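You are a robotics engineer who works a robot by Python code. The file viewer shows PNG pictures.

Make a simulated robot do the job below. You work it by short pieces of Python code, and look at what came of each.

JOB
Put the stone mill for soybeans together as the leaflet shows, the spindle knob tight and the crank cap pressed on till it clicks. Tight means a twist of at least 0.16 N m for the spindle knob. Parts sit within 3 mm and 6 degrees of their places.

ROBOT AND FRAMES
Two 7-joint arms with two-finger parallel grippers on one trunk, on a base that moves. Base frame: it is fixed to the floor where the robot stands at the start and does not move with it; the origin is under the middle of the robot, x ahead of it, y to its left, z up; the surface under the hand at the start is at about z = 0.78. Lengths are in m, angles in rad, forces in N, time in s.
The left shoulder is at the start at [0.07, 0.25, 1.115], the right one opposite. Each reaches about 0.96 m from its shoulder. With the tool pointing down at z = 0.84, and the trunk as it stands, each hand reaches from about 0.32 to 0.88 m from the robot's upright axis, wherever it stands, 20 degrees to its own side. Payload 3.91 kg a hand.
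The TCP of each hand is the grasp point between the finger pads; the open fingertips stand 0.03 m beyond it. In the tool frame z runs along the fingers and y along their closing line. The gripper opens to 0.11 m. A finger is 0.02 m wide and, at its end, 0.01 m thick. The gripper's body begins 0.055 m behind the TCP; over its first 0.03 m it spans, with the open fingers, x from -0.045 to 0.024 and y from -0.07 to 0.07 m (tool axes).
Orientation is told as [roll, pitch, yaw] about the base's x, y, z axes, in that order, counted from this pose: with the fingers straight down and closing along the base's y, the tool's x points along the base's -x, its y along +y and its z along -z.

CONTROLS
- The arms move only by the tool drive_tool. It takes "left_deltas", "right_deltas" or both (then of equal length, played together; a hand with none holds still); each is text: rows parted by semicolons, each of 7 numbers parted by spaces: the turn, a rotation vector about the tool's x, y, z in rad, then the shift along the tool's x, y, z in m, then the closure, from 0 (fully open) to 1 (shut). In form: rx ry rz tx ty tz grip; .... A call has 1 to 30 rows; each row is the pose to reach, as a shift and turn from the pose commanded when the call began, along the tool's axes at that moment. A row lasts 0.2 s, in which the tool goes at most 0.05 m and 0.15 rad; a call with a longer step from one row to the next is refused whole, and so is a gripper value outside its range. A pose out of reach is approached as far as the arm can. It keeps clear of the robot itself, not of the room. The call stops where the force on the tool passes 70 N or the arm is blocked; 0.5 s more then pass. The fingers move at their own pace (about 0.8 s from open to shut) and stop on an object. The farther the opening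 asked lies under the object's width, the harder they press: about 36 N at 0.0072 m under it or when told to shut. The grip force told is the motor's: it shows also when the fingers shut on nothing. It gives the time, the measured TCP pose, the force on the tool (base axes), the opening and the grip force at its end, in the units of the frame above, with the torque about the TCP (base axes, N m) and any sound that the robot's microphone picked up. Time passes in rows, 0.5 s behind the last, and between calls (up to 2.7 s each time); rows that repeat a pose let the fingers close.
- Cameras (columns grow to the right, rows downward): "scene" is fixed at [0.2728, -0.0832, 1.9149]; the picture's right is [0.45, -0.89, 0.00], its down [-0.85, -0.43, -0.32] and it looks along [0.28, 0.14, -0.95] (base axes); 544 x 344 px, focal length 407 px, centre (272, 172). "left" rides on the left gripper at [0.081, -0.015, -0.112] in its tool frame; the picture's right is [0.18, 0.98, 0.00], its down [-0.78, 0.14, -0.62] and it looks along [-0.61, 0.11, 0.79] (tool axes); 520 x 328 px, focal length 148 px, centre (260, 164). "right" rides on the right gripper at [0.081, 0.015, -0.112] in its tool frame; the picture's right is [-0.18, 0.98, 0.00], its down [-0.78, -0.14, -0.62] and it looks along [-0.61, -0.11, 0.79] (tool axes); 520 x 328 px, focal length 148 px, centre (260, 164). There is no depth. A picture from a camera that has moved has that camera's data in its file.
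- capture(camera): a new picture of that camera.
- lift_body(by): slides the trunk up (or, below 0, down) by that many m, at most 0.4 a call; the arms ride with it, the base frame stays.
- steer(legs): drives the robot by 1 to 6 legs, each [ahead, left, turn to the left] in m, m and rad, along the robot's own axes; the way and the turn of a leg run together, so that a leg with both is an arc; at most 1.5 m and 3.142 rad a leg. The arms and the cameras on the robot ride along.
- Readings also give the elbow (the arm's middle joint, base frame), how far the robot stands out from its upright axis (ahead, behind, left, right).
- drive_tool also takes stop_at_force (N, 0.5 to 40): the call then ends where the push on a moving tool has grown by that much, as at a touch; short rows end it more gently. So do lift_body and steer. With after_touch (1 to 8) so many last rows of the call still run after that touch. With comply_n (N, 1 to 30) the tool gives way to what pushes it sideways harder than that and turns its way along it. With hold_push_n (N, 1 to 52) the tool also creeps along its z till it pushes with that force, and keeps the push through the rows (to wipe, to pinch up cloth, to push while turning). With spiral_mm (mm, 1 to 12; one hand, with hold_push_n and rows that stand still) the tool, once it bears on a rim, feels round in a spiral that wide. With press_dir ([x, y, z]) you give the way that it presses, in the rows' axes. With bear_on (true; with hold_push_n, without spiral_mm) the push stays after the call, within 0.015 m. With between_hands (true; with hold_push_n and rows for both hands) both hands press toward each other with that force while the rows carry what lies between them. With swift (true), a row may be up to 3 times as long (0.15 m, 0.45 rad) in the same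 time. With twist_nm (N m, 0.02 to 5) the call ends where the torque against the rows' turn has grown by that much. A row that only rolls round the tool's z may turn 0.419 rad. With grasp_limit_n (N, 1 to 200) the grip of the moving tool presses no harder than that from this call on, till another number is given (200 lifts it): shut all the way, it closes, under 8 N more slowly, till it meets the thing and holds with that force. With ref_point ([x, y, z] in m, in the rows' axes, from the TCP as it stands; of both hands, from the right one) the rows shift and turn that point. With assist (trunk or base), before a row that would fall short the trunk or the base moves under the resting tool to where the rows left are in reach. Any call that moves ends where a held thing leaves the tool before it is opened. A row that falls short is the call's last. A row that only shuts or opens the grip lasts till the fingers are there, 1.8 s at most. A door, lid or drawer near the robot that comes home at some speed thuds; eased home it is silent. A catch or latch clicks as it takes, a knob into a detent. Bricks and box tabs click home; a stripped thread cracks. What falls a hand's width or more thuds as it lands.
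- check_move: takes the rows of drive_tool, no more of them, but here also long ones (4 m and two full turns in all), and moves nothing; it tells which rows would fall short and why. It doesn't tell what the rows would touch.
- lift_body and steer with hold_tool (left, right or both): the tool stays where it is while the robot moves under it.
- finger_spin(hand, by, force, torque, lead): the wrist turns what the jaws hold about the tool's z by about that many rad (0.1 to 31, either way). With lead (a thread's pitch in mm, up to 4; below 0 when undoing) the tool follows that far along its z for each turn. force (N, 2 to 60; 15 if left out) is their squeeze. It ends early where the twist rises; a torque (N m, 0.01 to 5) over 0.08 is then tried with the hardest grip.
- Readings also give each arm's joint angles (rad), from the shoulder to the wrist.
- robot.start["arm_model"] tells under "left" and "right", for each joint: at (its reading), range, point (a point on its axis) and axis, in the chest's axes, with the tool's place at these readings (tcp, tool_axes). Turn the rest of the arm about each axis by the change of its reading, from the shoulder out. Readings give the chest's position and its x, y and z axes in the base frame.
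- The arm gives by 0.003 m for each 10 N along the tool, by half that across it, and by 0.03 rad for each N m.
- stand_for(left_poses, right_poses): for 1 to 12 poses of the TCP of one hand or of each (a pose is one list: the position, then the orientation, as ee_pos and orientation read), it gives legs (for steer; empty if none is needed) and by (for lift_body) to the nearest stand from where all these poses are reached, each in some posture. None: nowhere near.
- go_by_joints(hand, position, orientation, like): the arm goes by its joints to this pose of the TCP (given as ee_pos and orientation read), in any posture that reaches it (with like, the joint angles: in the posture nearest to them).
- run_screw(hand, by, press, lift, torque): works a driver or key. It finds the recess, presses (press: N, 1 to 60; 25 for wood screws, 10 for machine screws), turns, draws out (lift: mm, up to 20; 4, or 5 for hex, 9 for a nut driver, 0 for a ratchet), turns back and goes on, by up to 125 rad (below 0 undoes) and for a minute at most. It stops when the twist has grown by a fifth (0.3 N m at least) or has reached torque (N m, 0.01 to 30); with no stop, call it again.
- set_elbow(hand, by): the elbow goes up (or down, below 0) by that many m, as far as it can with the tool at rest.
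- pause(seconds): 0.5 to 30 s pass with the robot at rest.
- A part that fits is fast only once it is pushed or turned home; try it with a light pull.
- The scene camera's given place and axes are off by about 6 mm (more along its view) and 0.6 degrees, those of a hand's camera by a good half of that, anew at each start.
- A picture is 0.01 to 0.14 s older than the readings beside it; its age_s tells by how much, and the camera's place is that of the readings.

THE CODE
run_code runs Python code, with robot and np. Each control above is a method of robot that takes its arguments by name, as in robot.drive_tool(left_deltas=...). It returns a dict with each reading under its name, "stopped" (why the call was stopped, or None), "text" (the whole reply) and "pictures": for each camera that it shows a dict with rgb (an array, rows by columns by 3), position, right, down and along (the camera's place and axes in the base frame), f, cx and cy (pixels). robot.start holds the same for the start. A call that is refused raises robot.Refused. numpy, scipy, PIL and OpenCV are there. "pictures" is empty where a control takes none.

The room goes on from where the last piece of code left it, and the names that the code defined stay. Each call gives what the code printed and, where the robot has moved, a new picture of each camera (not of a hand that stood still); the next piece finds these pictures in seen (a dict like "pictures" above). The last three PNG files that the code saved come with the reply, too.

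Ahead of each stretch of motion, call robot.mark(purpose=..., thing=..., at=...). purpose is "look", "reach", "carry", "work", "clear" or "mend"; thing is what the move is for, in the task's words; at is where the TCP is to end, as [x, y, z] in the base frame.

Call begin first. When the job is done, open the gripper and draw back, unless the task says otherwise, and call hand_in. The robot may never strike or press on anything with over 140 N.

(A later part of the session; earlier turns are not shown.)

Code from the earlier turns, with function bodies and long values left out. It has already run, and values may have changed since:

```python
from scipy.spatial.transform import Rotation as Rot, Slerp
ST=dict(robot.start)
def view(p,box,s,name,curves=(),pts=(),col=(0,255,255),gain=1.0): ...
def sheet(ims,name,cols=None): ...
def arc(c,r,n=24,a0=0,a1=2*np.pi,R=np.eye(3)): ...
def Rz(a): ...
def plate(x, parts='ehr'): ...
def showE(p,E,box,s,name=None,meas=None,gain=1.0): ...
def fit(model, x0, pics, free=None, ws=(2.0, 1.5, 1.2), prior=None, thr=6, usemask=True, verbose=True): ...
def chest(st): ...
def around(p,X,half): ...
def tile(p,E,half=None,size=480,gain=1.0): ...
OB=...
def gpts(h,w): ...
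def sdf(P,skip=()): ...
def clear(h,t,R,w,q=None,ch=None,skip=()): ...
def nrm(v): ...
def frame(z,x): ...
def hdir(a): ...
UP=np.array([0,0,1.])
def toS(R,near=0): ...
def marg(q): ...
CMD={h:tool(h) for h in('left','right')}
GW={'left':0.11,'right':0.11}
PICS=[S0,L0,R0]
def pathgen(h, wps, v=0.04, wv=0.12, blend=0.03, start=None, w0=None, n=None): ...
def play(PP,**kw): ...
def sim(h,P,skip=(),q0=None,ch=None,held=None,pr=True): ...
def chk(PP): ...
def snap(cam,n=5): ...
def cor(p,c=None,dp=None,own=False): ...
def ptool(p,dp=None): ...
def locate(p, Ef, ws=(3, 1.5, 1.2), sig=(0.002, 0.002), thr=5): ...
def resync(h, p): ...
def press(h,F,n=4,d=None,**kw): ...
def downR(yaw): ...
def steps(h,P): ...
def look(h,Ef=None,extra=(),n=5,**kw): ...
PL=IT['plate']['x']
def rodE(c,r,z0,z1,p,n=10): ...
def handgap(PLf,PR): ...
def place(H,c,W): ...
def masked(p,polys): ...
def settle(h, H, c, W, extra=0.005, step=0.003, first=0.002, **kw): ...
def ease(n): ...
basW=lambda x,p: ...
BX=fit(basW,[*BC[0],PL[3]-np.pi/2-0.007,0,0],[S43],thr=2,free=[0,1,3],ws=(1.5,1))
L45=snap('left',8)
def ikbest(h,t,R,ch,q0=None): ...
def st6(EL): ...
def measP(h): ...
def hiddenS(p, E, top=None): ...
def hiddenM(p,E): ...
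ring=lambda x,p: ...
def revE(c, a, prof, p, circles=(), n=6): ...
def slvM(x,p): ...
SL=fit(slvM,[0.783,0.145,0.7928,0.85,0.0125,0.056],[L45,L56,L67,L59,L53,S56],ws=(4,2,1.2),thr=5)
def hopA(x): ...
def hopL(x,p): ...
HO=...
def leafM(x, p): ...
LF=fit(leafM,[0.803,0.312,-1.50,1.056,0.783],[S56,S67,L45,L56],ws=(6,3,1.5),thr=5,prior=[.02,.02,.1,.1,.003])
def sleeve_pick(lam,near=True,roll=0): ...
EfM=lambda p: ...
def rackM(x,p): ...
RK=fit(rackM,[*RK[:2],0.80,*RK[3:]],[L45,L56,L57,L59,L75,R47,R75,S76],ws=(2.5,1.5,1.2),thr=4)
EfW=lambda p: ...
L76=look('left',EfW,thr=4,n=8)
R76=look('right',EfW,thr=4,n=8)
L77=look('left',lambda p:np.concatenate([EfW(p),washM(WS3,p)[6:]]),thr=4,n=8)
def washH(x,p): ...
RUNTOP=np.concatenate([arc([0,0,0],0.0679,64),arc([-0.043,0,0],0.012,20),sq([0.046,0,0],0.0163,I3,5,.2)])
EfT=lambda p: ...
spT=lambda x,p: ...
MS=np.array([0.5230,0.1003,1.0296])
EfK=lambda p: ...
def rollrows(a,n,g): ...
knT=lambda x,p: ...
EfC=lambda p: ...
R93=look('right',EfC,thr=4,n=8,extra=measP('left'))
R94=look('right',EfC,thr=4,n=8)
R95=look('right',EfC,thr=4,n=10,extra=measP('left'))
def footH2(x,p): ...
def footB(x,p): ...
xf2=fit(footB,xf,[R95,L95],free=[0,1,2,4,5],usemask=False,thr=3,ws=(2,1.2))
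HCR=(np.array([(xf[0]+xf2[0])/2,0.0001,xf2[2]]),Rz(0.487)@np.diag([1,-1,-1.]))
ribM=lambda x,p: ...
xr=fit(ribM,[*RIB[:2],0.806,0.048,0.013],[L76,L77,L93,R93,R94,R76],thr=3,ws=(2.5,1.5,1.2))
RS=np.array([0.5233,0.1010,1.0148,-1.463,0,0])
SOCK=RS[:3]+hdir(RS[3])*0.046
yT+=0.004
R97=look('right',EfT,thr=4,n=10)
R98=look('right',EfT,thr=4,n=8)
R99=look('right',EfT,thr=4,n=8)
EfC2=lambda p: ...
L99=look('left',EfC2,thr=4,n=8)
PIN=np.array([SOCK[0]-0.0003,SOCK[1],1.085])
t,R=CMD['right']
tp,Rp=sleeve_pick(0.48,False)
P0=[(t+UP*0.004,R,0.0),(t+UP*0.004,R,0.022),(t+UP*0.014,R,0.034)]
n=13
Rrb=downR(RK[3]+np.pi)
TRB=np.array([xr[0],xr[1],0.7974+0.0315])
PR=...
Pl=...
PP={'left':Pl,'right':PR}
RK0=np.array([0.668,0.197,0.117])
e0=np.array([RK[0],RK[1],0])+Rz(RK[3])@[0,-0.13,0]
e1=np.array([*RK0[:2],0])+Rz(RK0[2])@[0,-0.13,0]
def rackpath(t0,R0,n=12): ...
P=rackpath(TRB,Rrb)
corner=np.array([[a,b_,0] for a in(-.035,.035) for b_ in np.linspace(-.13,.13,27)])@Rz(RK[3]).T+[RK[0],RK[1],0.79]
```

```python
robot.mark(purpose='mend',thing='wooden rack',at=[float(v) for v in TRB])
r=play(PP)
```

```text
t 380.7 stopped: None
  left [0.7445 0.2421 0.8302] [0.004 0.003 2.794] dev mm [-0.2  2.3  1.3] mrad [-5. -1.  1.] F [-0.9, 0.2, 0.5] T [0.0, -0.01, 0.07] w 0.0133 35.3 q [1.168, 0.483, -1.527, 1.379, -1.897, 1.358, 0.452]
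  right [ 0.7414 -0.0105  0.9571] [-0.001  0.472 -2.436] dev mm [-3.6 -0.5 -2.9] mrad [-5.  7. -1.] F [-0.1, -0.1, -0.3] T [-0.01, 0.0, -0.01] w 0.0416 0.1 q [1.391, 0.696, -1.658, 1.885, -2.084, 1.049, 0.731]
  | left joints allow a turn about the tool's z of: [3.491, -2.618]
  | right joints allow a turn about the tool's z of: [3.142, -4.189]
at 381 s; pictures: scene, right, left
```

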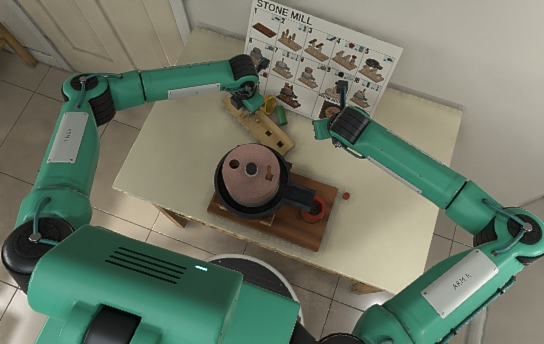

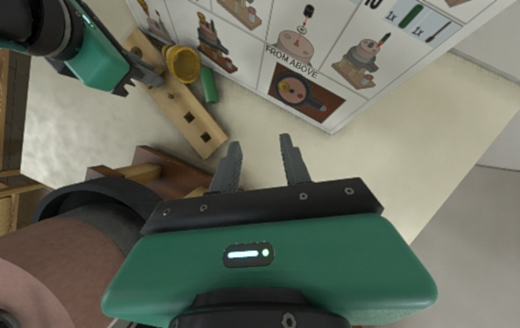

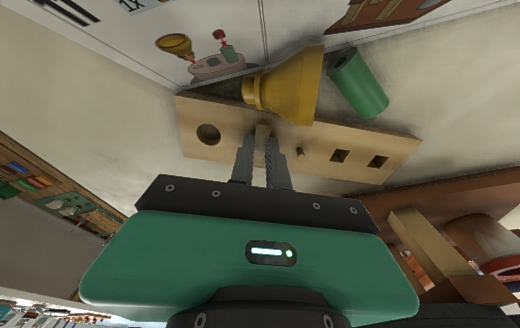

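```python
P=rackpath(*CMD['left'],n=14); print(steps('left',P))
robot.mark(purpose='mend',thing='wooden rack',at=[float(v) for v in P[-1][0]])
r=play({'left':P})
S100=snap('scene',8); R100=snap('right',8); L100=snap('left',8)
```

```text
(np.float64(0.0075), np.float64(0.04))
t 383.7 stopped: None
  left [0.6616 0.2438 0.8299] [-0.001  0.002 -3.023] dev mm [-1.   1.6  1. ] mrad [ 1. -2.  2.] F [-0.2, 0.6, 0.5] T [0.1, -0.03, 0.06] w 0.0133 35.9 q [1.087, 0.62, -1.501, 1.682, -1.993, 1.401, 1.082]
  | left joints allow a turn about the tool's z of: [4.189, -2.443]
at 384 s; pictures: scene, left
```

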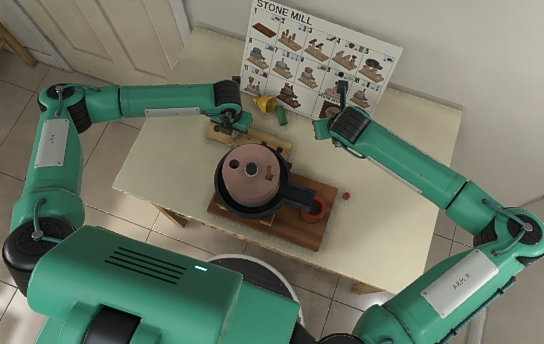

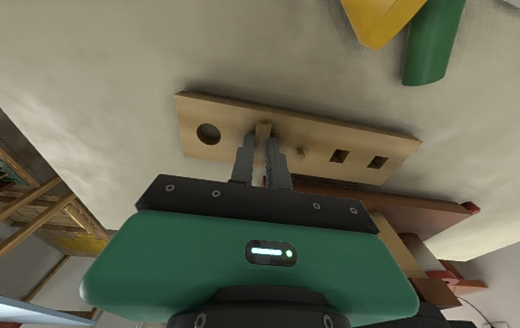

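```python
RKold=RK.copy(); RK=fit(rackM,[*RK0[:2],0.7974,RK0[2],0.0701,0.2605],[S100,L100,R100],free=[0,1,3],ws=(3,1.5,1.2),thr=4)
def leafE(p): return leafM(LF,p)
EfD=lambda p:np.concatenate([rackM(RK,p),plate(PL)[88:][~hiddenM(p,plate(PL)[88:])],leafE(p)])
masked(R100,measP('left')); locate(R100,EfD,thr=4); masked(L100,[]); locate(L100,EfD,thr=4)
SL2=fit(slvM,SL,[R100,L100,S100],free=[0,1,3],ws=(4,2,1.2),thr=5)
HO2=fit(hopL,HO,[R100,L100,S100],free=[0,1,2,3,4],ws=(4,2,1.2),thr=6); print(SL,HO)
S0q=[p for p in PICS if p['cam']=='scene'][0]
sheet([showE(S0q,rackM(RK,S0q),(190,80,320,190),5),showE(S100,np.concatenate([rackM(RK,S100),slvM(SL2,S100),hopL(HO2,S100)]),(190,80,320,190),5),tile(R100,np.concatenate([slvM(SL2,R100),hopL(HO2,R100)]),size=550)],'a.png')
```

```text
n [37, 37, 37] med px 0.267 x [0.6667 0.1969 0.7974 0.1189 0.0701 0.2605]
dp [ 0.4  0.7  1.   1.3 -0.7 -1.1] n 75 med 0.17
dp [ 0.2 -0.2  0.4  2.8  0.6 -2.1] n 57 med 0.1
n [42, 13, 46] med px 0.207 x [0.7839 0.1457 0.7922 0.7159 0.0124 0.0584]
n [66, 16, 71] med px 0.368 x [0.7921 0.1861 0.8113 1.4718 0.3083 0.0291 0.0127 0.0129 0.0445 0.0118 0.0621 0.0102 0.0041]
[0.7844 0.1447 0.7922 0.7072 0.0124 0.0584] [0.7932 0.1875 0.809  1.473  0.3085 0.0291 0.0127 0.0129 0.0445 0.0118 0.0621 0.0102 0.0041]
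at 384 s; pictures: a.png
```

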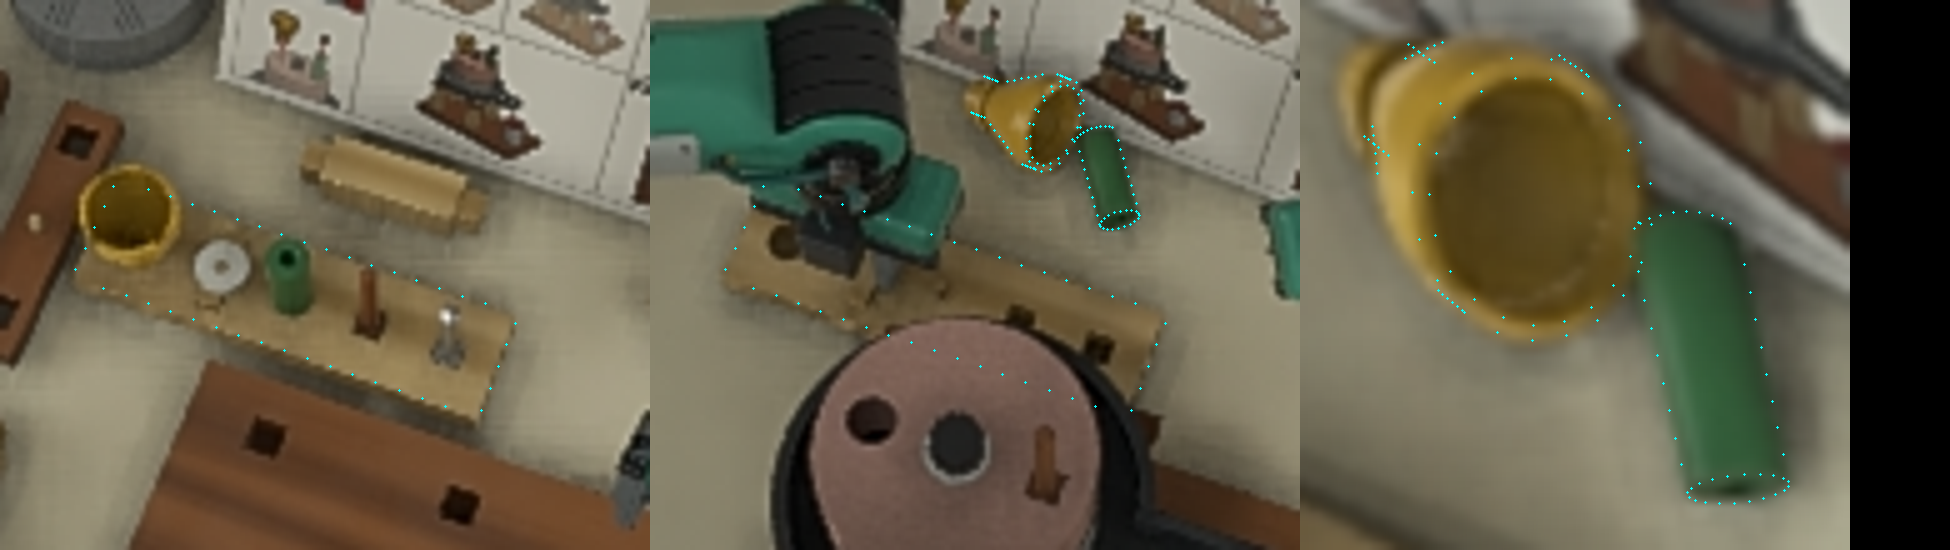

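```python
SL[:4]=(SL[:4]+SL2[:4])/2; HO[:5]=(HO[:5]+HO2[:5])/2; aH=hopA(HO)
OB['rack']=('b',np.array([RK[0],RK[1],0.789]),Rz(RK[3]),np.array([0.07,0.26,0.018])); OB['rib']=('b',np.array([RK[0],RK[1],0.801])+Rz(RK[3])@[0,0.046,0],Rz(RK[3]),np.array([0.05,0.014,0.009]))
OB['green']=('b',SL[:3].copy(),Rz(SL[3]),np.array([0.0584,0.025,0.025]))
OB.pop('hopper'); hopP=np.concatenate([(arc(HO[:3]-aH*s,r_,24,R=frame(aH,[-1,0,0]))[:,0]) for s,r_ in((0,.029),(.012,.029),(.028,.021),(.047,.0155),(.062,.012))])
def hopgap(h,P):
    from scipy.spatial import cKDTree
    T_=cKDTree(hopP); return round(min(T_.query(np.concatenate(gpts(h,max(w,0)))@R.T+t)[0].min() for t,R,w in P),4)
resync('left',L100); resync('right',R100)
tp,Rp=sleeve_pick(0.48,False); t,R=CMD['left']; n=13
P0=[(t,R,0.026),(t+UP*0.008,R,0.034)]
Pl=P0+pathgen('left',[(t+[-0.01,0.03,0.08],None,0.04),(np.array([0.53,0.34,1.11]),downR(3.55),0.04)],start=P0[-1][:2],w0=0.034,n=n-2,blend=0.04)
pre=tp+UP*0.035
PR=[(*CMD['right'],GW['right'])]*3+pathgen('right',[(pre+[0,-0.02,0.045],Rp,0.042),(pre,Rp,0.042)],n=n-3,blend=0.03)
PP={'left':Pl,'right':PR}
sim('right',PR+[(tp,Rp,0.04)],skip=('green',)); sim('left',Pl[2:]); print(steps('left',Pl),steps('right',PR),handgap(Pl,PR),hopgap('right',PR+[(tp,Rp,0.04)])); chk(PP)
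robot.mark(purpose='reach',thing='crank handle',at=[float(v) for v in tp])
if steps('left',Pl)[0]<0.05: r=play(PP)
```

```text
resync [ 0.3 -0.6  1.4] [ 3.5 -1.7 -0.4]
resync [-2.6 -1.2 -2.3] [-2.2  5.  -1.8]
right rows 14 ikerr 0.000 margin 0.62 {'fing': (0.0025, 'table', 13), 'body': (0.0406, 'rim0', 13), 'arm': (0.0173, 'rim0', 13)}
left rows 11 ikerr 0.000 margin 0.28 {'fing': (0.0155, 'rib', 0), 'body': (0.0232, 'railL', 0), 'arm': (0.0632, 'runner', 0)}
(np.float64(0.0344), np.float64(0.041)) (np.float64(0.0224), np.float64(0.001)) 0.161 0.0156
check: every row is in reach
t 387.8 stopped: None
  left [0.5286 0.3438 1.1084] [ 0.003  0.001 -2.733] dev mm [-1.4  3.8 -1.6] mrad [-2. -2.  0.] F [-1.1, -0.2, 0.4] T [0.03, 0.0, 0.02] w 0.0405 0.1 q [1.421, 1.077, -1.227, 2.251, -1.497, 1.777, 1.456]
  right [0.7678 0.1333 0.8499] [ 0.003  0.477 -2.434] dev mm [0.2 2.3 1.2] mrad [-4.  1. -5.] F [0.3, 0.3, 0.0] T [-0.01, 0.0, 0.02] w 0.0416 0.0 q [1.234, 0.298, -1.693, 1.463, -2.224, 0.955, 0.785]
  | left joints allow a turn about the tool's z of: [4.363, -1.571]
  | right joints allow a turn about the tool's z of: [2.967, -4.189]
at 388 s; pictures: scene, right, left
```

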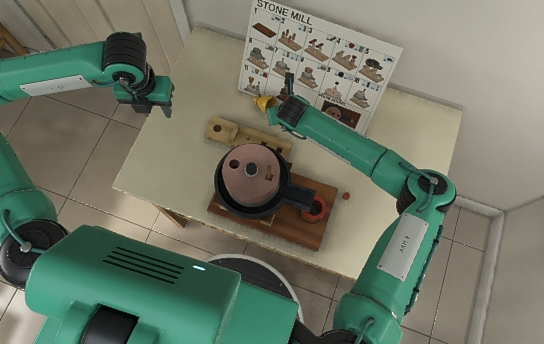

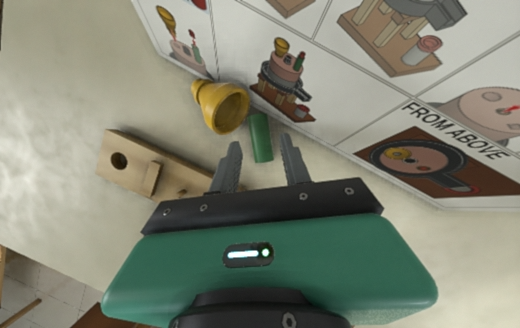

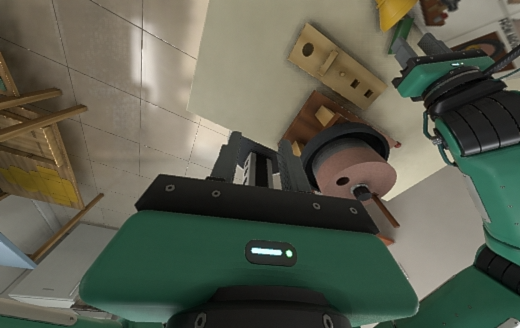

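```python
EfD=lambda p:np.concatenate([rackM(RK,p),leafE(p),slvM(SL,p),hopL(HO,p)])
R101=look('right',EfD,thr=4,n=10); L101=look('left',lambda p:np.concatenate([rackM(RK,p),EfT(p),plate(PL)[88:][~hiddenM(p,plate(PL)[88:])]]),thr=4,n=10,extra=measP('right'))
SL3=fit(slvM,SL,[R101],free=[0,1,3],thr=5)
t,R=ptool(R101); print('sleeve axis in tool',R.T@hdir(SL3[3]),'centre',np.round(R.T@(SL3[:3]-t)*1e3,1))
sheet([showE(R101,np.concatenate([slvM(SL3,R101),hopL(HO,R101)]),(180,70,320,190),6),view(cor(L101),(290,0,520,240),3,None)],'a.png')
```

```text
dp [ 0.6 -0.2  1.8 -0.1 -0.7 -3.9] n 144 med 0.14
right vis-cmd [1.8 0.4 1.9] [-2.1 -0.5 -8.7]
dp [ 0.9  0.3 -0.9 -1.5  0.7 -0.6] n 133 med 0.14
left vis-cmd [-0.1  3.2 -1.8] [-3.4 -2.  -0.6]
n [35] med px 0.084 x [0.7843 0.1451 0.7922 0.7016 0.0124 0.0584]
sleeve axis in tool [0.8874 0.0012 0.4609] centre [-8.9 -1.  61.2]
at 388 s; pictures: a.png
```

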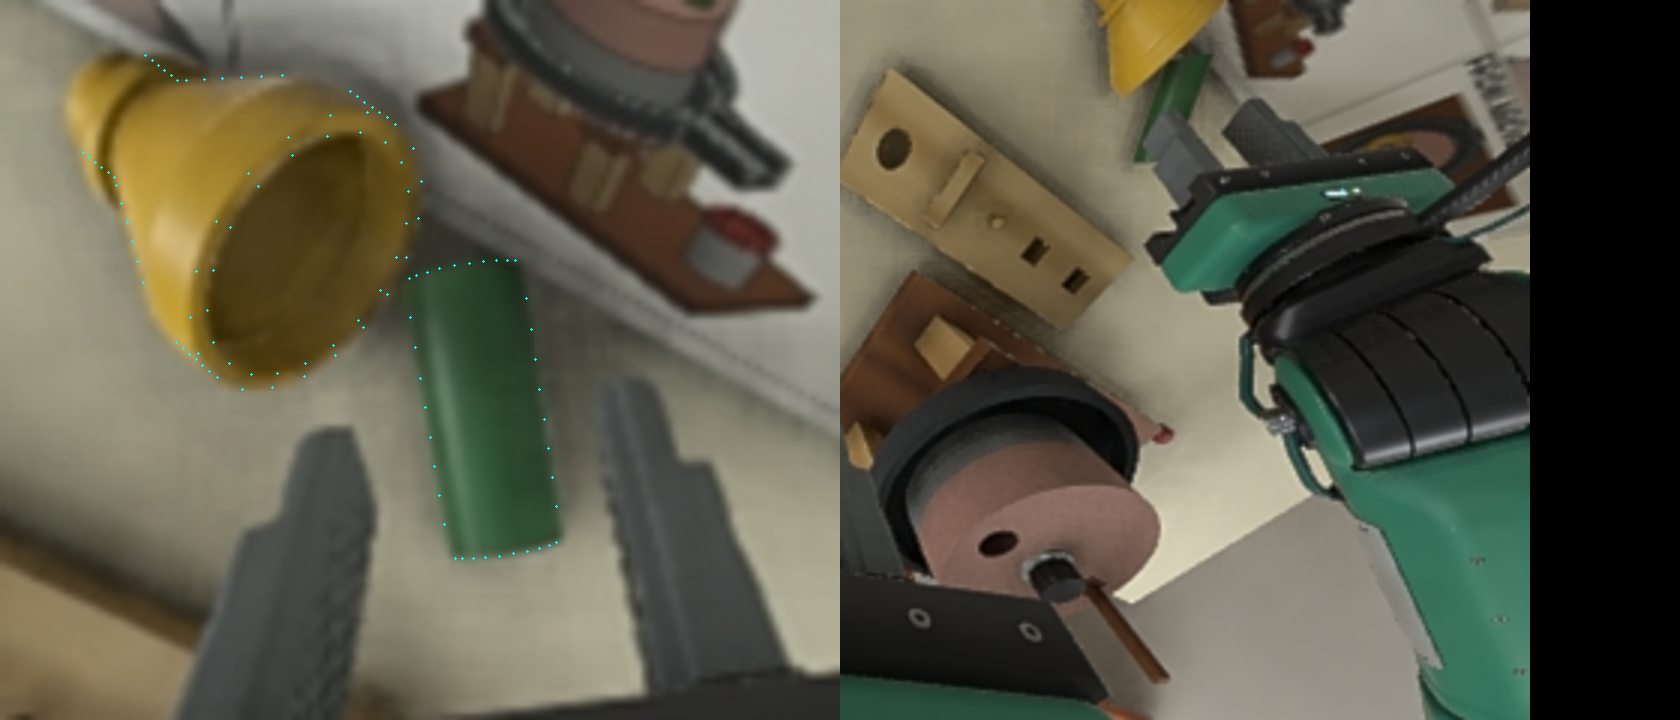

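```python
SL[:4]=SL3[:4]; resync('right',R101); tp,Rp=sleeve_pick(0.48,False); tp=tp+UP*0.0005
P=pathgen('right',[(tp+UP*0.018,Rp,0.04),(tp,Rp,0.037)],n=5,blend=0.005)+[(tp,Rp,0.03),(tp,Rp,0.0),(tp,Rp,0.0)]
r=play({'right':P})
R102=look('right',lambda p:np.concatenate([rackM(RK,p),leafE(p),hopL(HO,p)]),thr=4,n=10)
masked(R102,[]); SL4=fit(slvM,SL,[R102],free=[0,1,3],thr=5,usemask=False)
t,R=ptool(R102); print('sleeve axis in tool',R.T@hdir(SL4[3]),'centre',np.round(R.T@(SL4[:3]-t)*1e3,1))
showE(R102,np.concatenate([slvM(SL4,R102),hopL(HO,R102)]),(180,70,320,190),7,'a.png')
```

```text
resync [1.8 0.4 1.9] [-2.1 -0.5 -8.7]
t 390.2 stopped: None
  right [0.7673 0.1307 0.8121] [-0.001  0.481 -2.429] dev mm [-0.3 -0.3 -2.1] mrad [ 1. -0. 11.] F [-0.3, 1.3, 0.0] T [0.01, -0.02, 0.02] w 0.0246 36.0 q [1.183, 0.281, -1.721, 1.4, -2.26, 0.89, 0.778]
  | right joints allow a turn about the tool's z of: [2.967, -4.363]
dp [-0.  -0.1  1.6  0.3 -1.  -4. ] n 103 med 0.16
right vis-cmd [ 0.4 -0.7 -0.3] [ 2.1 -2.   8.7]
n [34] med px 0.111 x [0.7845 0.1449 0.7922 0.7114 0.0124 0.0584]
sleeve axis in tool [ 0.8856 -0.0011  0.4644] centre [ 9.4 -0.3 29.5]
at 390 s; pictures: scene, right, a.png
```

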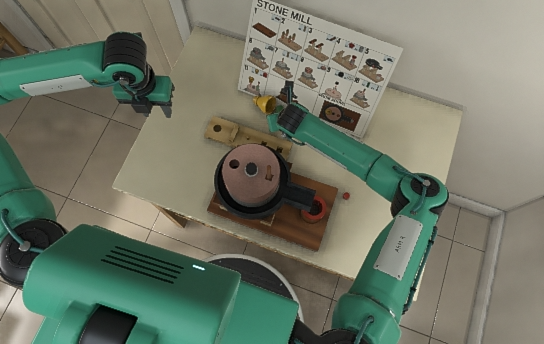

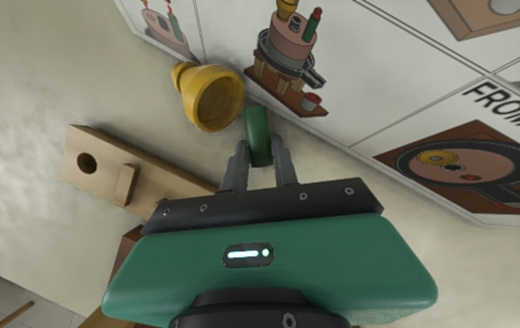

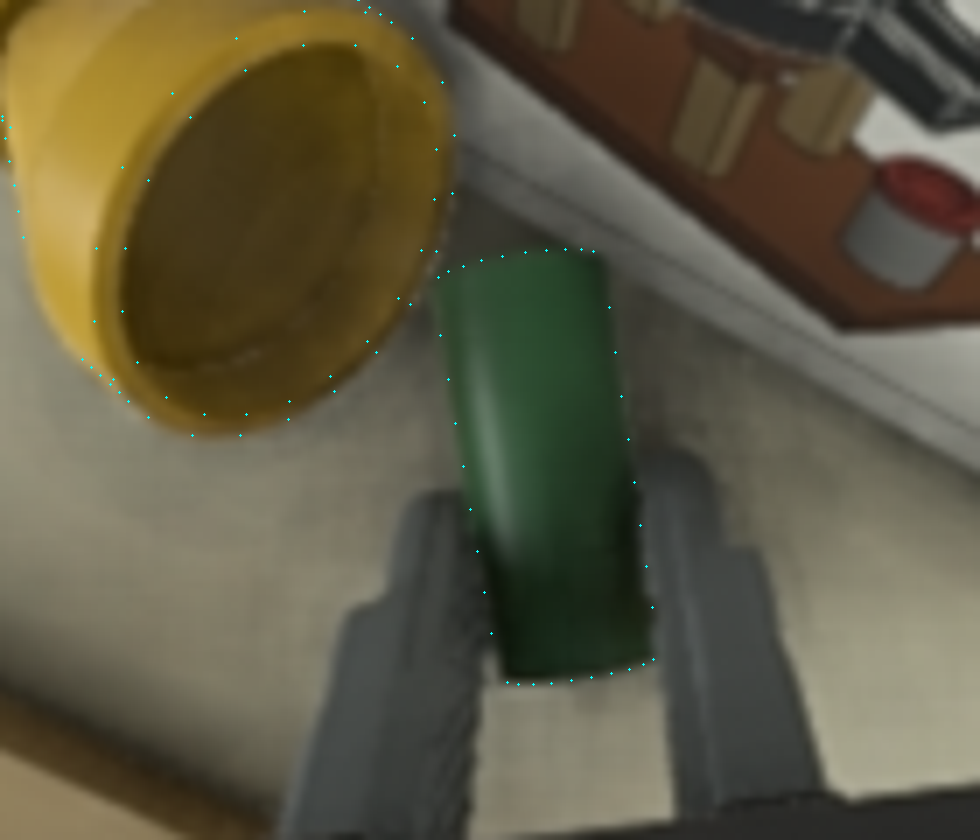

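```python
resync('right',R102); t,R=CMD['right']; a=hdir(SL4[3]); c=SL4[:3].copy()
cT=R.T@(c+a*0.0292-t); cT[1]=-0.0001; aT=R.T@a; aT[1]=0; aT=nrm(aT)
HSL=(cT,frame(-aT,R.T@UP)); print(cT,aT)
OB.pop('green',None)
slP=np.array([cT-aT*s+HSL[1]@[0.0125*np.cos(q),0.0125*np.sin(q),0] for s in(0,.03,.058) for q in np.linspace(0,6.28,9)])
xp=fit(lambda x,p:np.concatenate([rodE(x[:2],0.0046,1.03,x[2]-.003,p),arc(x[:3],0.0046,10)]),PIN,[L101,S100],thr=4,ws=(2.5,1.5,1.2))
for phi in (-0.4,-0.7,-1.0):
    tg,Rg=place(HSL,PIN+UP*0.007,Rz(phi)); s1=toS(Rg,-3.8); print(phi,tg,s1)
    sm=(toS(R,-2.4)*0.85+s1*0.15)
    P=pathgen('right',[(t+[-0.002,-0.016,0.02],None,0.0),(np.array([0.73,0.07,0.95]),sm,0.0),(np.array([0.65,0.03,1.14]),toS(R,-2.4)*0.35+s1*0.65,0.0),(tg+UP*0.022,s1,0.0),(tg,s1,0.0)],n=24,blend=0.04)
    qs=sim('right',P[1:],held=slP); print(steps('right',P),hopgap('right',P),np.round(qs[-1],2),handgap([(*CMD['left'],0.04)]*len(P),P)); chk({'right':P})
    Pd=[(tg-UP*z,Rg,0.0) for z in (0.02,0.05,0.077)]; q2=sim('right',Pd,q0=qs[-1],skip=('pin',)); print(np.round(q2[-1],2))
```

```text
resync [ 0.4 -0.7 -0.3] [ 2.1 -2.   8.7]
[ 0.0353 -0.0001  0.0431] [0.8856 0.     0.4644]
n [28, 29] med px 0.035 x [0.5285 0.0556 1.0833]
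-0.4 [0.548  0.0467 1.1432] [ 0.4239  1.0019 -3.5419]
right rows 23 ikerr 0.000 margin 0.51 {'fing': (0.0345, 'pin', 22), 'body': (0.036, 'rim23', 1), 'arm': (0.0433, 'rim23', 0), 'held': (0.0096, 'pin', 22)}
(np.float64(0.0312), np.float64(0.094)) 0.0378 [ 1.5   0.58 -1.54  1.78 -0.54  1.44  1.65] 0.2
check: every row is in reach
right rows 3 ikerr 0.000 margin 0.58 {'fing': (0.0245, 'mspin', 2), 'body': (0.0661, 'runner', 2), 'arm': (0.1465, 'runner', 2)}
[ 1.4   0.57 -1.6   1.75 -0.63  1.4   1.55]
-0.7 [0.5445 0.0412 1.1432] [ 0.7011  0.8319 -3.8419]
right rows 23 ikerr 0.000 margin 0.58 {'fing': (0.0345, 'pin', 22), 'body': (0.0364, 'rim23', 1), 'arm': (0.0433, 'runner', 0), 'held': (0.0096, 'pin', 22)}
(np.float64(0.0334), np.float64(0.1)) 0.0385 [ 1.36  0.7  -1.36  1.93 -0.69  1.23  1.9 ] 0.202
check: every row is in reach
right rows 3 ikerr 0.000 margin 0.59 {'fing': (0.0266, 'mspin', 2), 'body': (0.0724, 'runner', 2), 'arm': (0.1536, 'runner', 2)}
[ 1.26  0.7  -1.44  1.9  -0.77  1.2   1.79]
-1.0 [0.5396 0.0369 1.1432] [ 0.9156  0.5875 -4.1419]
right rows 23 ikerr 0.000 margin 0.42 {'fing': (0.0345, 'pin', 22), 'body': (0.0362, 'rim23', 1), 'arm': (0.043, 'runner', 0), 'held': (0.0096, 'pin', 22)}
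(np.float64(0.0357), np.float64(0.107)) 0.0392 [ 1.28  0.82 -1.29  2.1  -0.86  0.99  2.16] 0.203
check: every row is in reach
right rows 3 ikerr 0.000 margin 0.42 {'fing': (0.0285, 'mspin', 2), 'body': (0.0777, 'runner', 2), 'arm': (0.1592, 'runner', 2)}
[ 1.17  0.82 -1.36  2.06 -0.93  0.94  2.03]
at 390 s; pictures: scene
```

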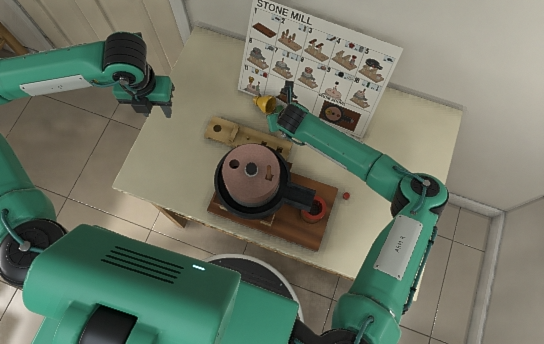

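```python
PIN=np.array([0.5283,0.0555,1.0838]); phi=-0.6; WSL=Rz(phi)
tg,Rg=place(HSL,PIN+UP*0.008,WSL); s1=toS(Rg,-3.8); s0=toS(R,-2.4)
P=pathgen('right',[(t+[-0.002,-0.016,0.02],None,0.0),(np.array([0.73,0.07,0.95]),s0*0.85+s1*0.15,0.0),(np.array([0.65,0.03,1.14]),s0*0.35+s1*0.65,0.0),(tg+UP*0.022,s1,0.0),(tg,s1,0.0)],n=20,blend=0.04)
print(steps('right',P))
robot.mark(purpose='carry',thing='crank handle',at=[float(v) for v in tg-UP*0.076])
r=play({'right':P})
pinE=lambda x,p:np.concatenate([rodE(x[:2],0.0046,1.025,x[2]-.003,p),arc(x[:3],0.0046,10)[:0]])
EfU=lambda p:np.concatenate([st6(RUNTOP)(RS,p)[:84],basW(BX,p)[~hiddenS(p,basW(BX,p))],pinE(PIN,p),knT([*MS[:2],1.0345],p)])
def slvW(x,p):
    c=np.array(x[:3]); a=nrm(np.array([x[3],x[4],1.0])); return revE(c,a,[((0,0.0124),(0.058,0.0124))],p,[(0,0.0124,1),(0.0584,0.0124,0 if (cor(p)['position']-c)@a>0.075 else 1)],n=10)
def slvcheck():
    pr=look('right',EfU,thr=4,n=8); pl=look('left',lambda p:np.concatenate([EfU(p),rackM(RK,p)]),thr=4,n=8,extra=measP('right')); ps=snap('scene',10)
    t,R=ptool(pr); c=t+R@HSL[0]; a=R@HSL[1][:,2]; x0=[*c,a[0],a[1]]; print('by hand',np.round((c-PIN)*1e3,1),np.round(a,4))
    for p in (pr,pl): masked(p,[])
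    x=fit(slvW,x0,[pr,pl,ps],thr=5,usemask=False,ws=(2.5,1.5,1.2),prior=[.002,.002,.002,.02,.02]); print('by sight',np.round((x[:3]-PIN)*1e3,1),x[3:])
    sheet([tile(p,np.concatenate([slvW(x,p),pinE(PIN,p),arc(PIN,0.0046,10)]),size=600,gain=1.3) for p in(pr,pl,ps)],'a.png'); return pr,pl,ps,x
R103,L103,S103,xs=slvcheck()
```

```text
(np.float64(0.0397), np.float64(0.119))
t 394.6 stopped: None
  right [0.5462 0.0435 1.141 ] [-0.006 -1.09   2.546] dev mm [-0.   0.4 -2. ] mrad [ 3.  0. -1.] F [0.6, -0.4, 0.0] T [0.0, -0.01, 0.02] w 0.0246 36.2 q [1.346, 0.654, -1.332, 1.887, -0.686, 1.335, 1.869]
  | right joints allow a turn about the tool's z of: [2.094, -5.236]
dp [ 3.1 -0.3 -1.2 -1.3  1.6 -1.4] n 120 med 0.15
right vis-cmd [ 1.9 -0.5 -2.6] [ 2.5  0.1 -1.4]
dp [ 0.8  0.5 -1.  -2.7 -0.4 -1.1] n 144 med 0.15
left vis-cmd [-0.   3.  -1.8] [-3.5 -2.6 -1.1]
by hand [ 2.  -0.3  5.5] [ 0.0001 -0.0025  1.    ]
n [38, 43, 45] med px 0.21 x [ 0.5313  0.0542  1.0892 -0.0053 -0.001 ]
by sight [ 3.  -1.3  5.4] [-0.0053 -0.001 ]
at 395 s; pictures: scene, right, a.png
```

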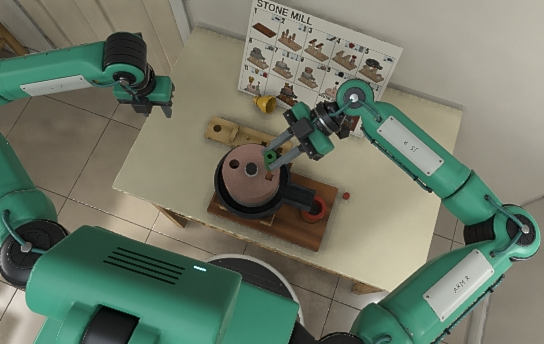

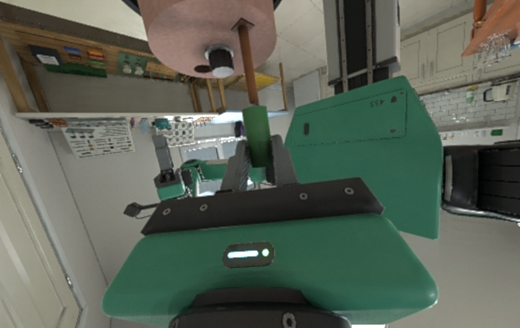

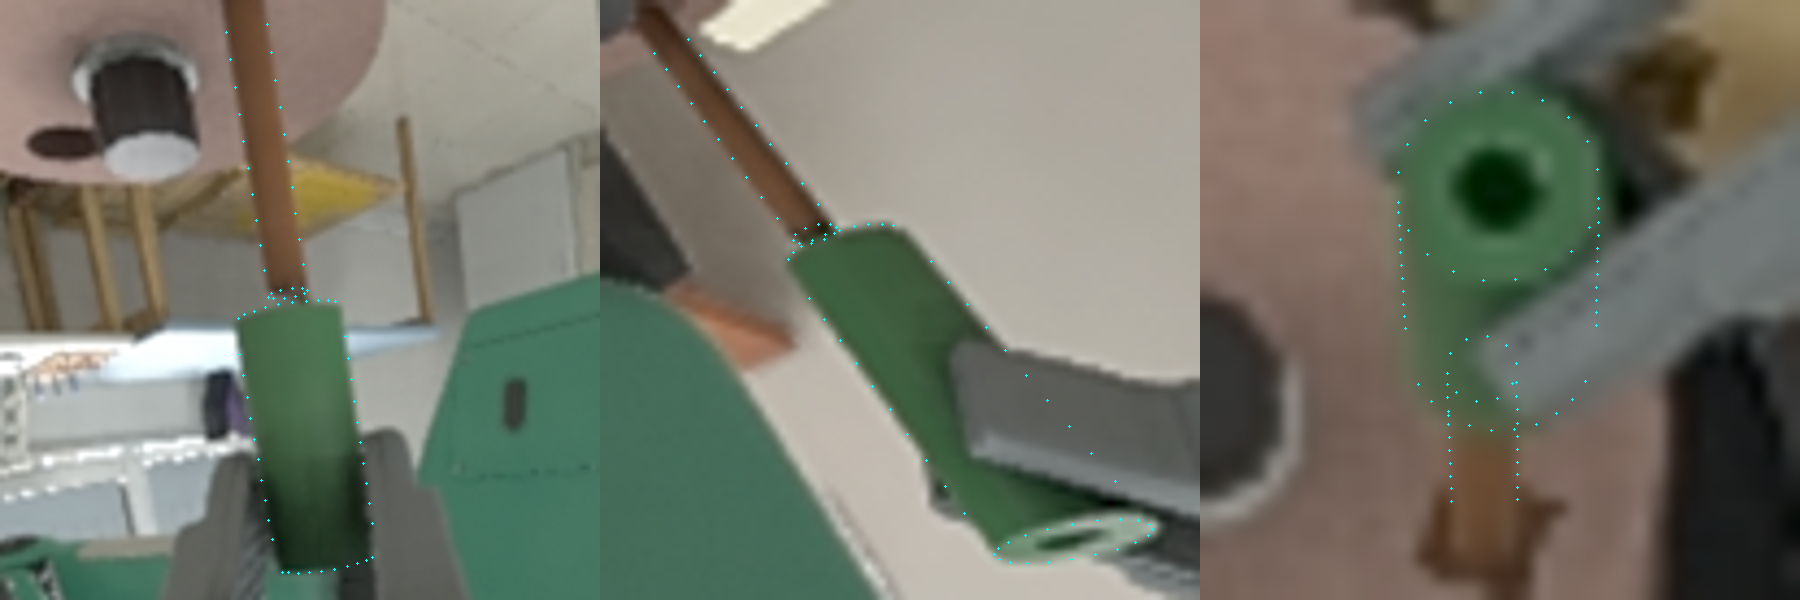

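```python
def pinL(x,p): return revE(np.array([x[0],x[1],PIN[2]]),nrm(np.array([x[2],x[3],1.0])),[((-0.06,0.0046),(-0.004,0.0046))] if p['cam']!='scene' else [((-0.066,0.0046),(-0.04,0.0046))],p,n=14)
xp=fit(pinL,[*PIN[:2],0,0],[R103,L103,S103],thr=4,usemask=False,ws=(1.5,1.2),prior=[.002,.002,.01,.01]); print(np.round((xs[:2]-xp[:2])*1e3,1))
xs2=fit(slvW,xs,[R103,L103],thr=5,usemask=False,ws=(1.5,1.2),prior=[.002,.002,.002,.02,.02]); xp2=fit(pinL,xp,[R103,L103],thr=4,usemask=False,ws=(1.5,1.2),prior=[.002,.002,.01,.01]); print(np.round((xs2[:2]-xp2[:2])*1e3,1))
```

```text
n [28, 28, 27] med px 0.071 x [ 0.5283  0.0554 -0.0004 -0.0061]
[ 2.9 -1.2]
n [38, 43] med px 0.197 x [ 0.5312  0.0541  1.0892 -0.0076  0.0071]
n [28, 28] med px 0.034 x [ 0.5283  0.0554 -0.0008 -0.0062]
[ 2.9 -1.3]
at 395 s; pictures: none, as the robot has not moved
```

```python
t,R=ptool(R103); HSL2=(R.T@(xs[:3]-t),HSL[1]); resync('right',R103)
r=settle('right',HSL2,[0.5283,0.0554,1.0155],WSL,extra=0.004,step=0.004,first=0.0015,stop_at_force=5)
R104=look('right',lambda p:np.concatenate([st6(RUNTOP)(RS,p)[:84],knT([*MS[:2],1.0345],p)]),thr=4,n=8); t,R=ptool(R104); print('bottom',t+R@HSL2[0])
L104=look('left',lambda p:np.concatenate([EfT(p),rackM(RK,p)]),thr=4,n=8,extra=measP('right'))
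sheet([view(cor(R104),(190,60,330,200),5,None,gain=1.3),view(cor(L104),around(L104,PIN-UP*0.03,50),7,None,gain=1.3)],'a.png')
```

```text
resync [ 1.9 -0.5 -2.6] [ 2.5  0.1 -1.4]
t 399.5 stopped: stopped in row 21 (right hand): the force on the tool changed by as much as was asked; the commanded pose now lies on the row's line, as far along as the tool got
  right [0.5427 0.0448 1.0674] [-0.005 -1.088  2.547] dev mm [-2.5  0.8  4.5] mrad [ 2. -1.  1.] F [0.4, -0.3, 1.6] T [0.06, -0.03, -0.01] w 0.0246 36.6 q [1.243, 0.653, -1.395, 1.869, -0.778, 1.295, 1.772]
  | right joints allow a turn about the tool's z of: [2.094, -5.061]
  | stopped in row 21 (right hand): the force on the tool changed by as much as was asked; the commanded pose now lies on the row's line, as far along as the tool got
left to go mm [-2.5  0.8  0.5]
dp [ 3.3 -0.3 -1.1  0.5  0.9 -0.3] n 102 med 0.22
right vis-cmd [ 2.2 -0.6 -0.8] [ 0.9 -0.3 -0.4]
bottom [0.5281 0.0556 1.0152]
dp [ 1.   0.6 -0.6 -3.   0.7 -0.6] n 107 med 0.13
left vis-cmd [ 0.1  3.1 -1.5] [-3.8 -1.5 -0.7]
at 400 s; pictures: scene, right, a.png
```

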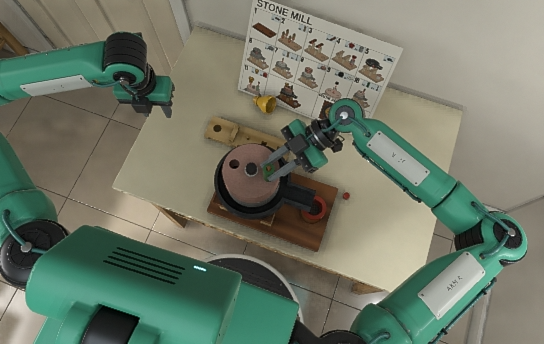

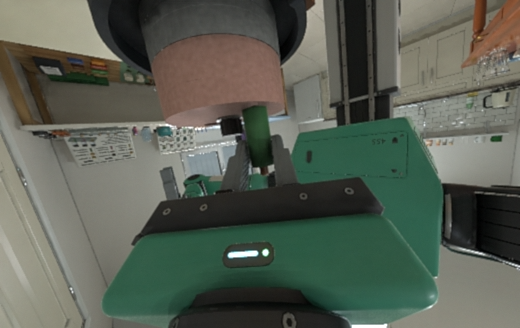

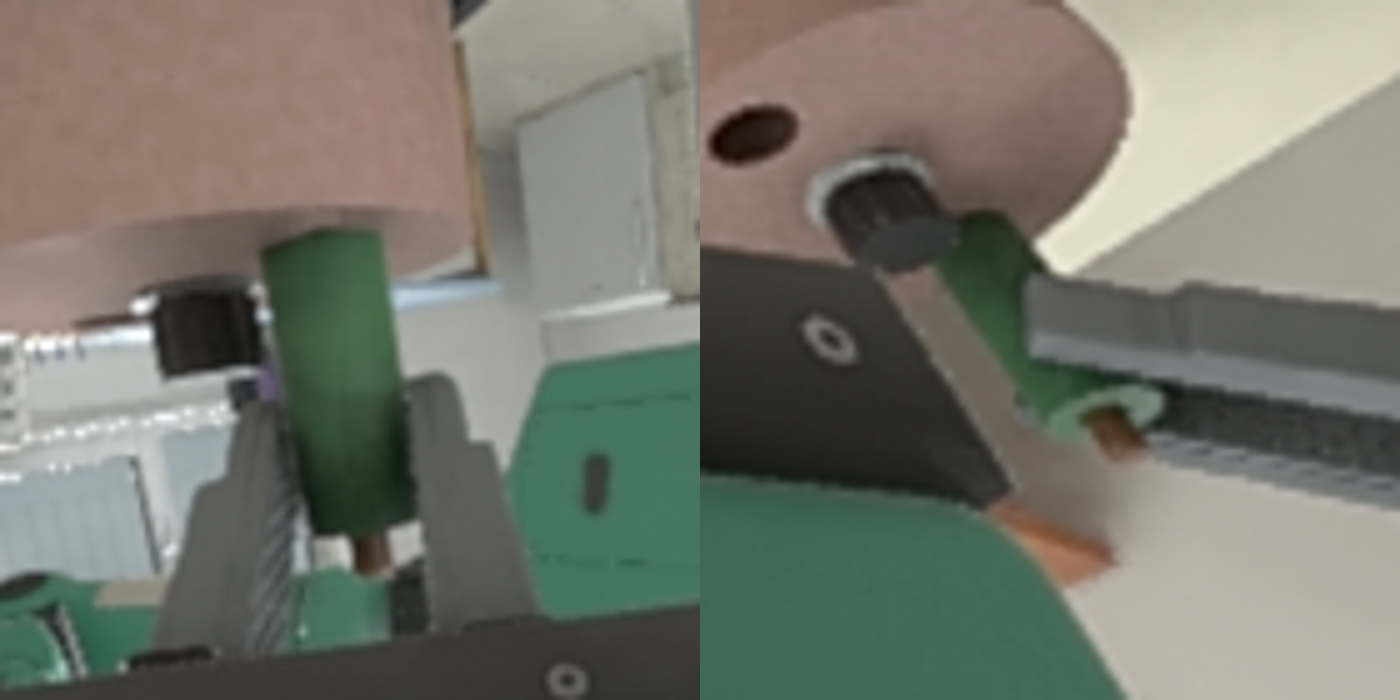

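```python
OB['pin']=('c',PIN[:2].copy(),0.0125,1.0,1.085)
def hopL2(x,p):
    c=np.array(x[:3]); a=hopA(x); hh=(cor(p)['position']-c)@a
    Rr,b0,rc,sc,rs,Lh,cr,ct=x[5:13]
    prof=[((-b0,Rr),(0,Rr)),((-sc,rc),(-b0,Rr))]; cir=[]
    if hh<0.06: prof.append(((-Lh,rs),(-sc-ct-.001,rs))); cir+=[(-Lh,rs,1)]
    cir+=[(0,Rr,0),(0,Rr-0.0036,0)] if hh>0.025 else [(0,Rr,1)]
    return revE(c,a,prof,p,cir)
for p in (R93,R94,R95,R101,R102,L99,L76,L77,R76): masked(p,[])
hp=[R93,R94,R95,R101,R102,L99,L76,L77,L45,S100]
HO3=fit(hopL2,HO,hp,free=[0,1,2,3,4,5,6,7,9,10],ws=(2.5,1.5,1.2),thr=6)
HO4=fit(hopL2,HO3,[R101,R102,S100,R100],free=[0,1,2,3,4],ws=(2,1.2),thr=6)
sheet([tile(p,hopL2(HO3,p),size=500,gain=1.2) for p in (R94,R101,L99,L77,L45,R102)],'a.png',3)
HO=HO3.copy(); aH=hopA(HO)
def hop_pick(roll,cam,ang=0.225,dep=0.022):
    u=nrm(UP-aH*(aH@UP)); u=Rot.from_rotvec(aH*roll).as_matrix()@u; z=-(aH*np.cos(ang)+u*np.sin(ang)); R=frame(z,np.cross(u,z)*cam)
    n_=nrm(u-z*(u@z)); inner=HO[:3]+u*0.023; tip=inner+z*dep+n_*0.0043
    return tip-z*0.03,R,u
ch=chest(ST)
for cam in (1,-1):
    for roll in (0,0.3,0.6,0.8,1.0,1.2):
        tp,Rp,u=hop_pick(roll,cam); q,e=ikbest('right',tp,Rp,ch,ST['right_joint angles']); print(cam,roll,np.round(Rp[:,0],2),np.round(toS(Rp,-2),2),round(e,3),marg(q),np.round(q,2),clear('right',tp,Rp,0.024,q,ch))
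```

```text
n [59, 61, 60, 62, 59, 37, 34, 28, 56, 59] med px 0.308 x [0.7929 0.1865 0.8107 1.4737 0.3318 0.0289 0.0124 0.0132 0.0445 0.012  0.0618 0.0102 0.0041]
n [62, 60, 63, 56] med px 0.267 x [0.7925 0.1868 0.8103 1.4723 0.3188 0.0289 0.0124 0.0132 0.0445 0.012  0.0618 0.0102 0.0041]
1 0 [-1.   0.1  0. ] [ 1.01 -0.1  -0.1 ] 0.0 0.4 [ 0.92  0.23 -1.24  1.09 -1.37  0.64 -2.6 ] {'fing': (0.0141, 'leaf'), 'body': (0.0036, 'leaf'), 'arm': (0.0457, 'leaf')}
1 0.3 [-0.96 -0.   -0.28] [ 1.01 -0.18  0.16] 0.0 0.47 [ 1.34  0.21 -2.09  1.17  0.21  0.22  2.46] {'fing': (0.016, 'leaf'), 'body': (0.0076, 'leaf'), 'arm': (0.0772, 'leaf')}
1 0.6 [-0.84 -0.1  -0.53] [ 1.03 -0.25  0.42] 0.0 0.62 [ 1.25  0.27 -1.94  1.23 -0.12  0.12  2.37] {'fing': (0.0184, 'leaf'), 'body': (0.0152, 'leaf'), 'arm': (0.0614, 'railR')}
1 0.8 [-0.72 -0.17 -0.68] [ 1.05 -0.3   0.59] 0.0 0.7 [ 1.18  0.29 -1.86  1.26 -0.33  0.08  2.3 ] {'fing': (0.0188, 'table'), 'body': (-0.0004, 'rack'), 'arm': (0.05, 'railR')}
1 1.0 [-0.56 -0.22 -0.8 ] [ 1.07 -0.34  0.77] 0.0 0.72 [ 1.11  0.31 -1.77  1.27 -0.54  0.06  2.23] {'fing': (0.0175, 'table'), 'body': (-0.0073, 'rack'), 'arm': (0.041, 'railR')}
1 1.2 [-0.39 -0.27 -0.88] [ 1.1  -0.37  0.96] 0.0 0.73 [ 1.02  0.33 -1.66  1.27 -0.75  0.07  2.13] {'fing': (0.0165, 'table'), 'body': (-0.019, 'table'), 'arm': (0.0355, 'railR')}
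-1 0 [ 1.  -0.1 -0. ] [ 1.01 -0.1  -3.24] 0.0 0.64 [ 0.93  0.24 -1.26  1.09 -1.35  0.63  0.54] {'fing': (0.0141, 'leaf'), 'body': (-0.0036, 'leaf'), 'arm': (0.0458, 'leaf')}
-1 0.3 [0.96 0.   0.28] [ 1.01 -0.18 -2.98] 0.0 0.67 [ 0.92  0.27 -1.3   1.17 -1.45  0.52  0.36] {'fing': (0.016, 'leaf'), 'body': (-0.0038, 'leaf'), 'arm': (0.0542, 'spout')}
-1 0.6 [0.84 0.1  0.53] [ 1.03 -0.25 -2.72] 0.0 0.7 [ 0.92  0.3  -1.37  1.23 -1.51  0.4   0.16] {'fing': (0.0184, 'leaf'), 'body': (0.0186, 'leaf'), 'arm': (0.0471, 'spout')}
-1 0.8 [0.72 0.17 0.68] [ 1.05 -0.3  -2.55] 0.0 0.72 [ 0.95  0.31 -1.46  1.26 -1.48  0.29 -0.  ] {'fing': (0.0188, 'table'), 'body': (0.0146, 'table'), 'arm': (0.0433, 'railR')}
-1 1.0 [0.56 0.22 0.8 ] [ 1.07 -0.34 -2.37] 0.0 0.73 [ 0.98  0.32 -1.55  1.27 -1.38  0.18 -0.24] {'fing': (0.0175, 'table'), 'body': (0.0114, 'table'), 'arm': (0.0339, 'railR')}
-1 1.2 [0.39 0.27 0.88] [ 1.1  -0.37 -2.18] 0.0 0.62 [ 1.19  0.29 -1.95  1.27 -1.83 -0.15  0.3 ] {'fing': (0.0165, 'table'), 'body': (0.01, 'table'), 'arm': (0.0206, 'railR')}
at 400 s; pictures: a.png
```

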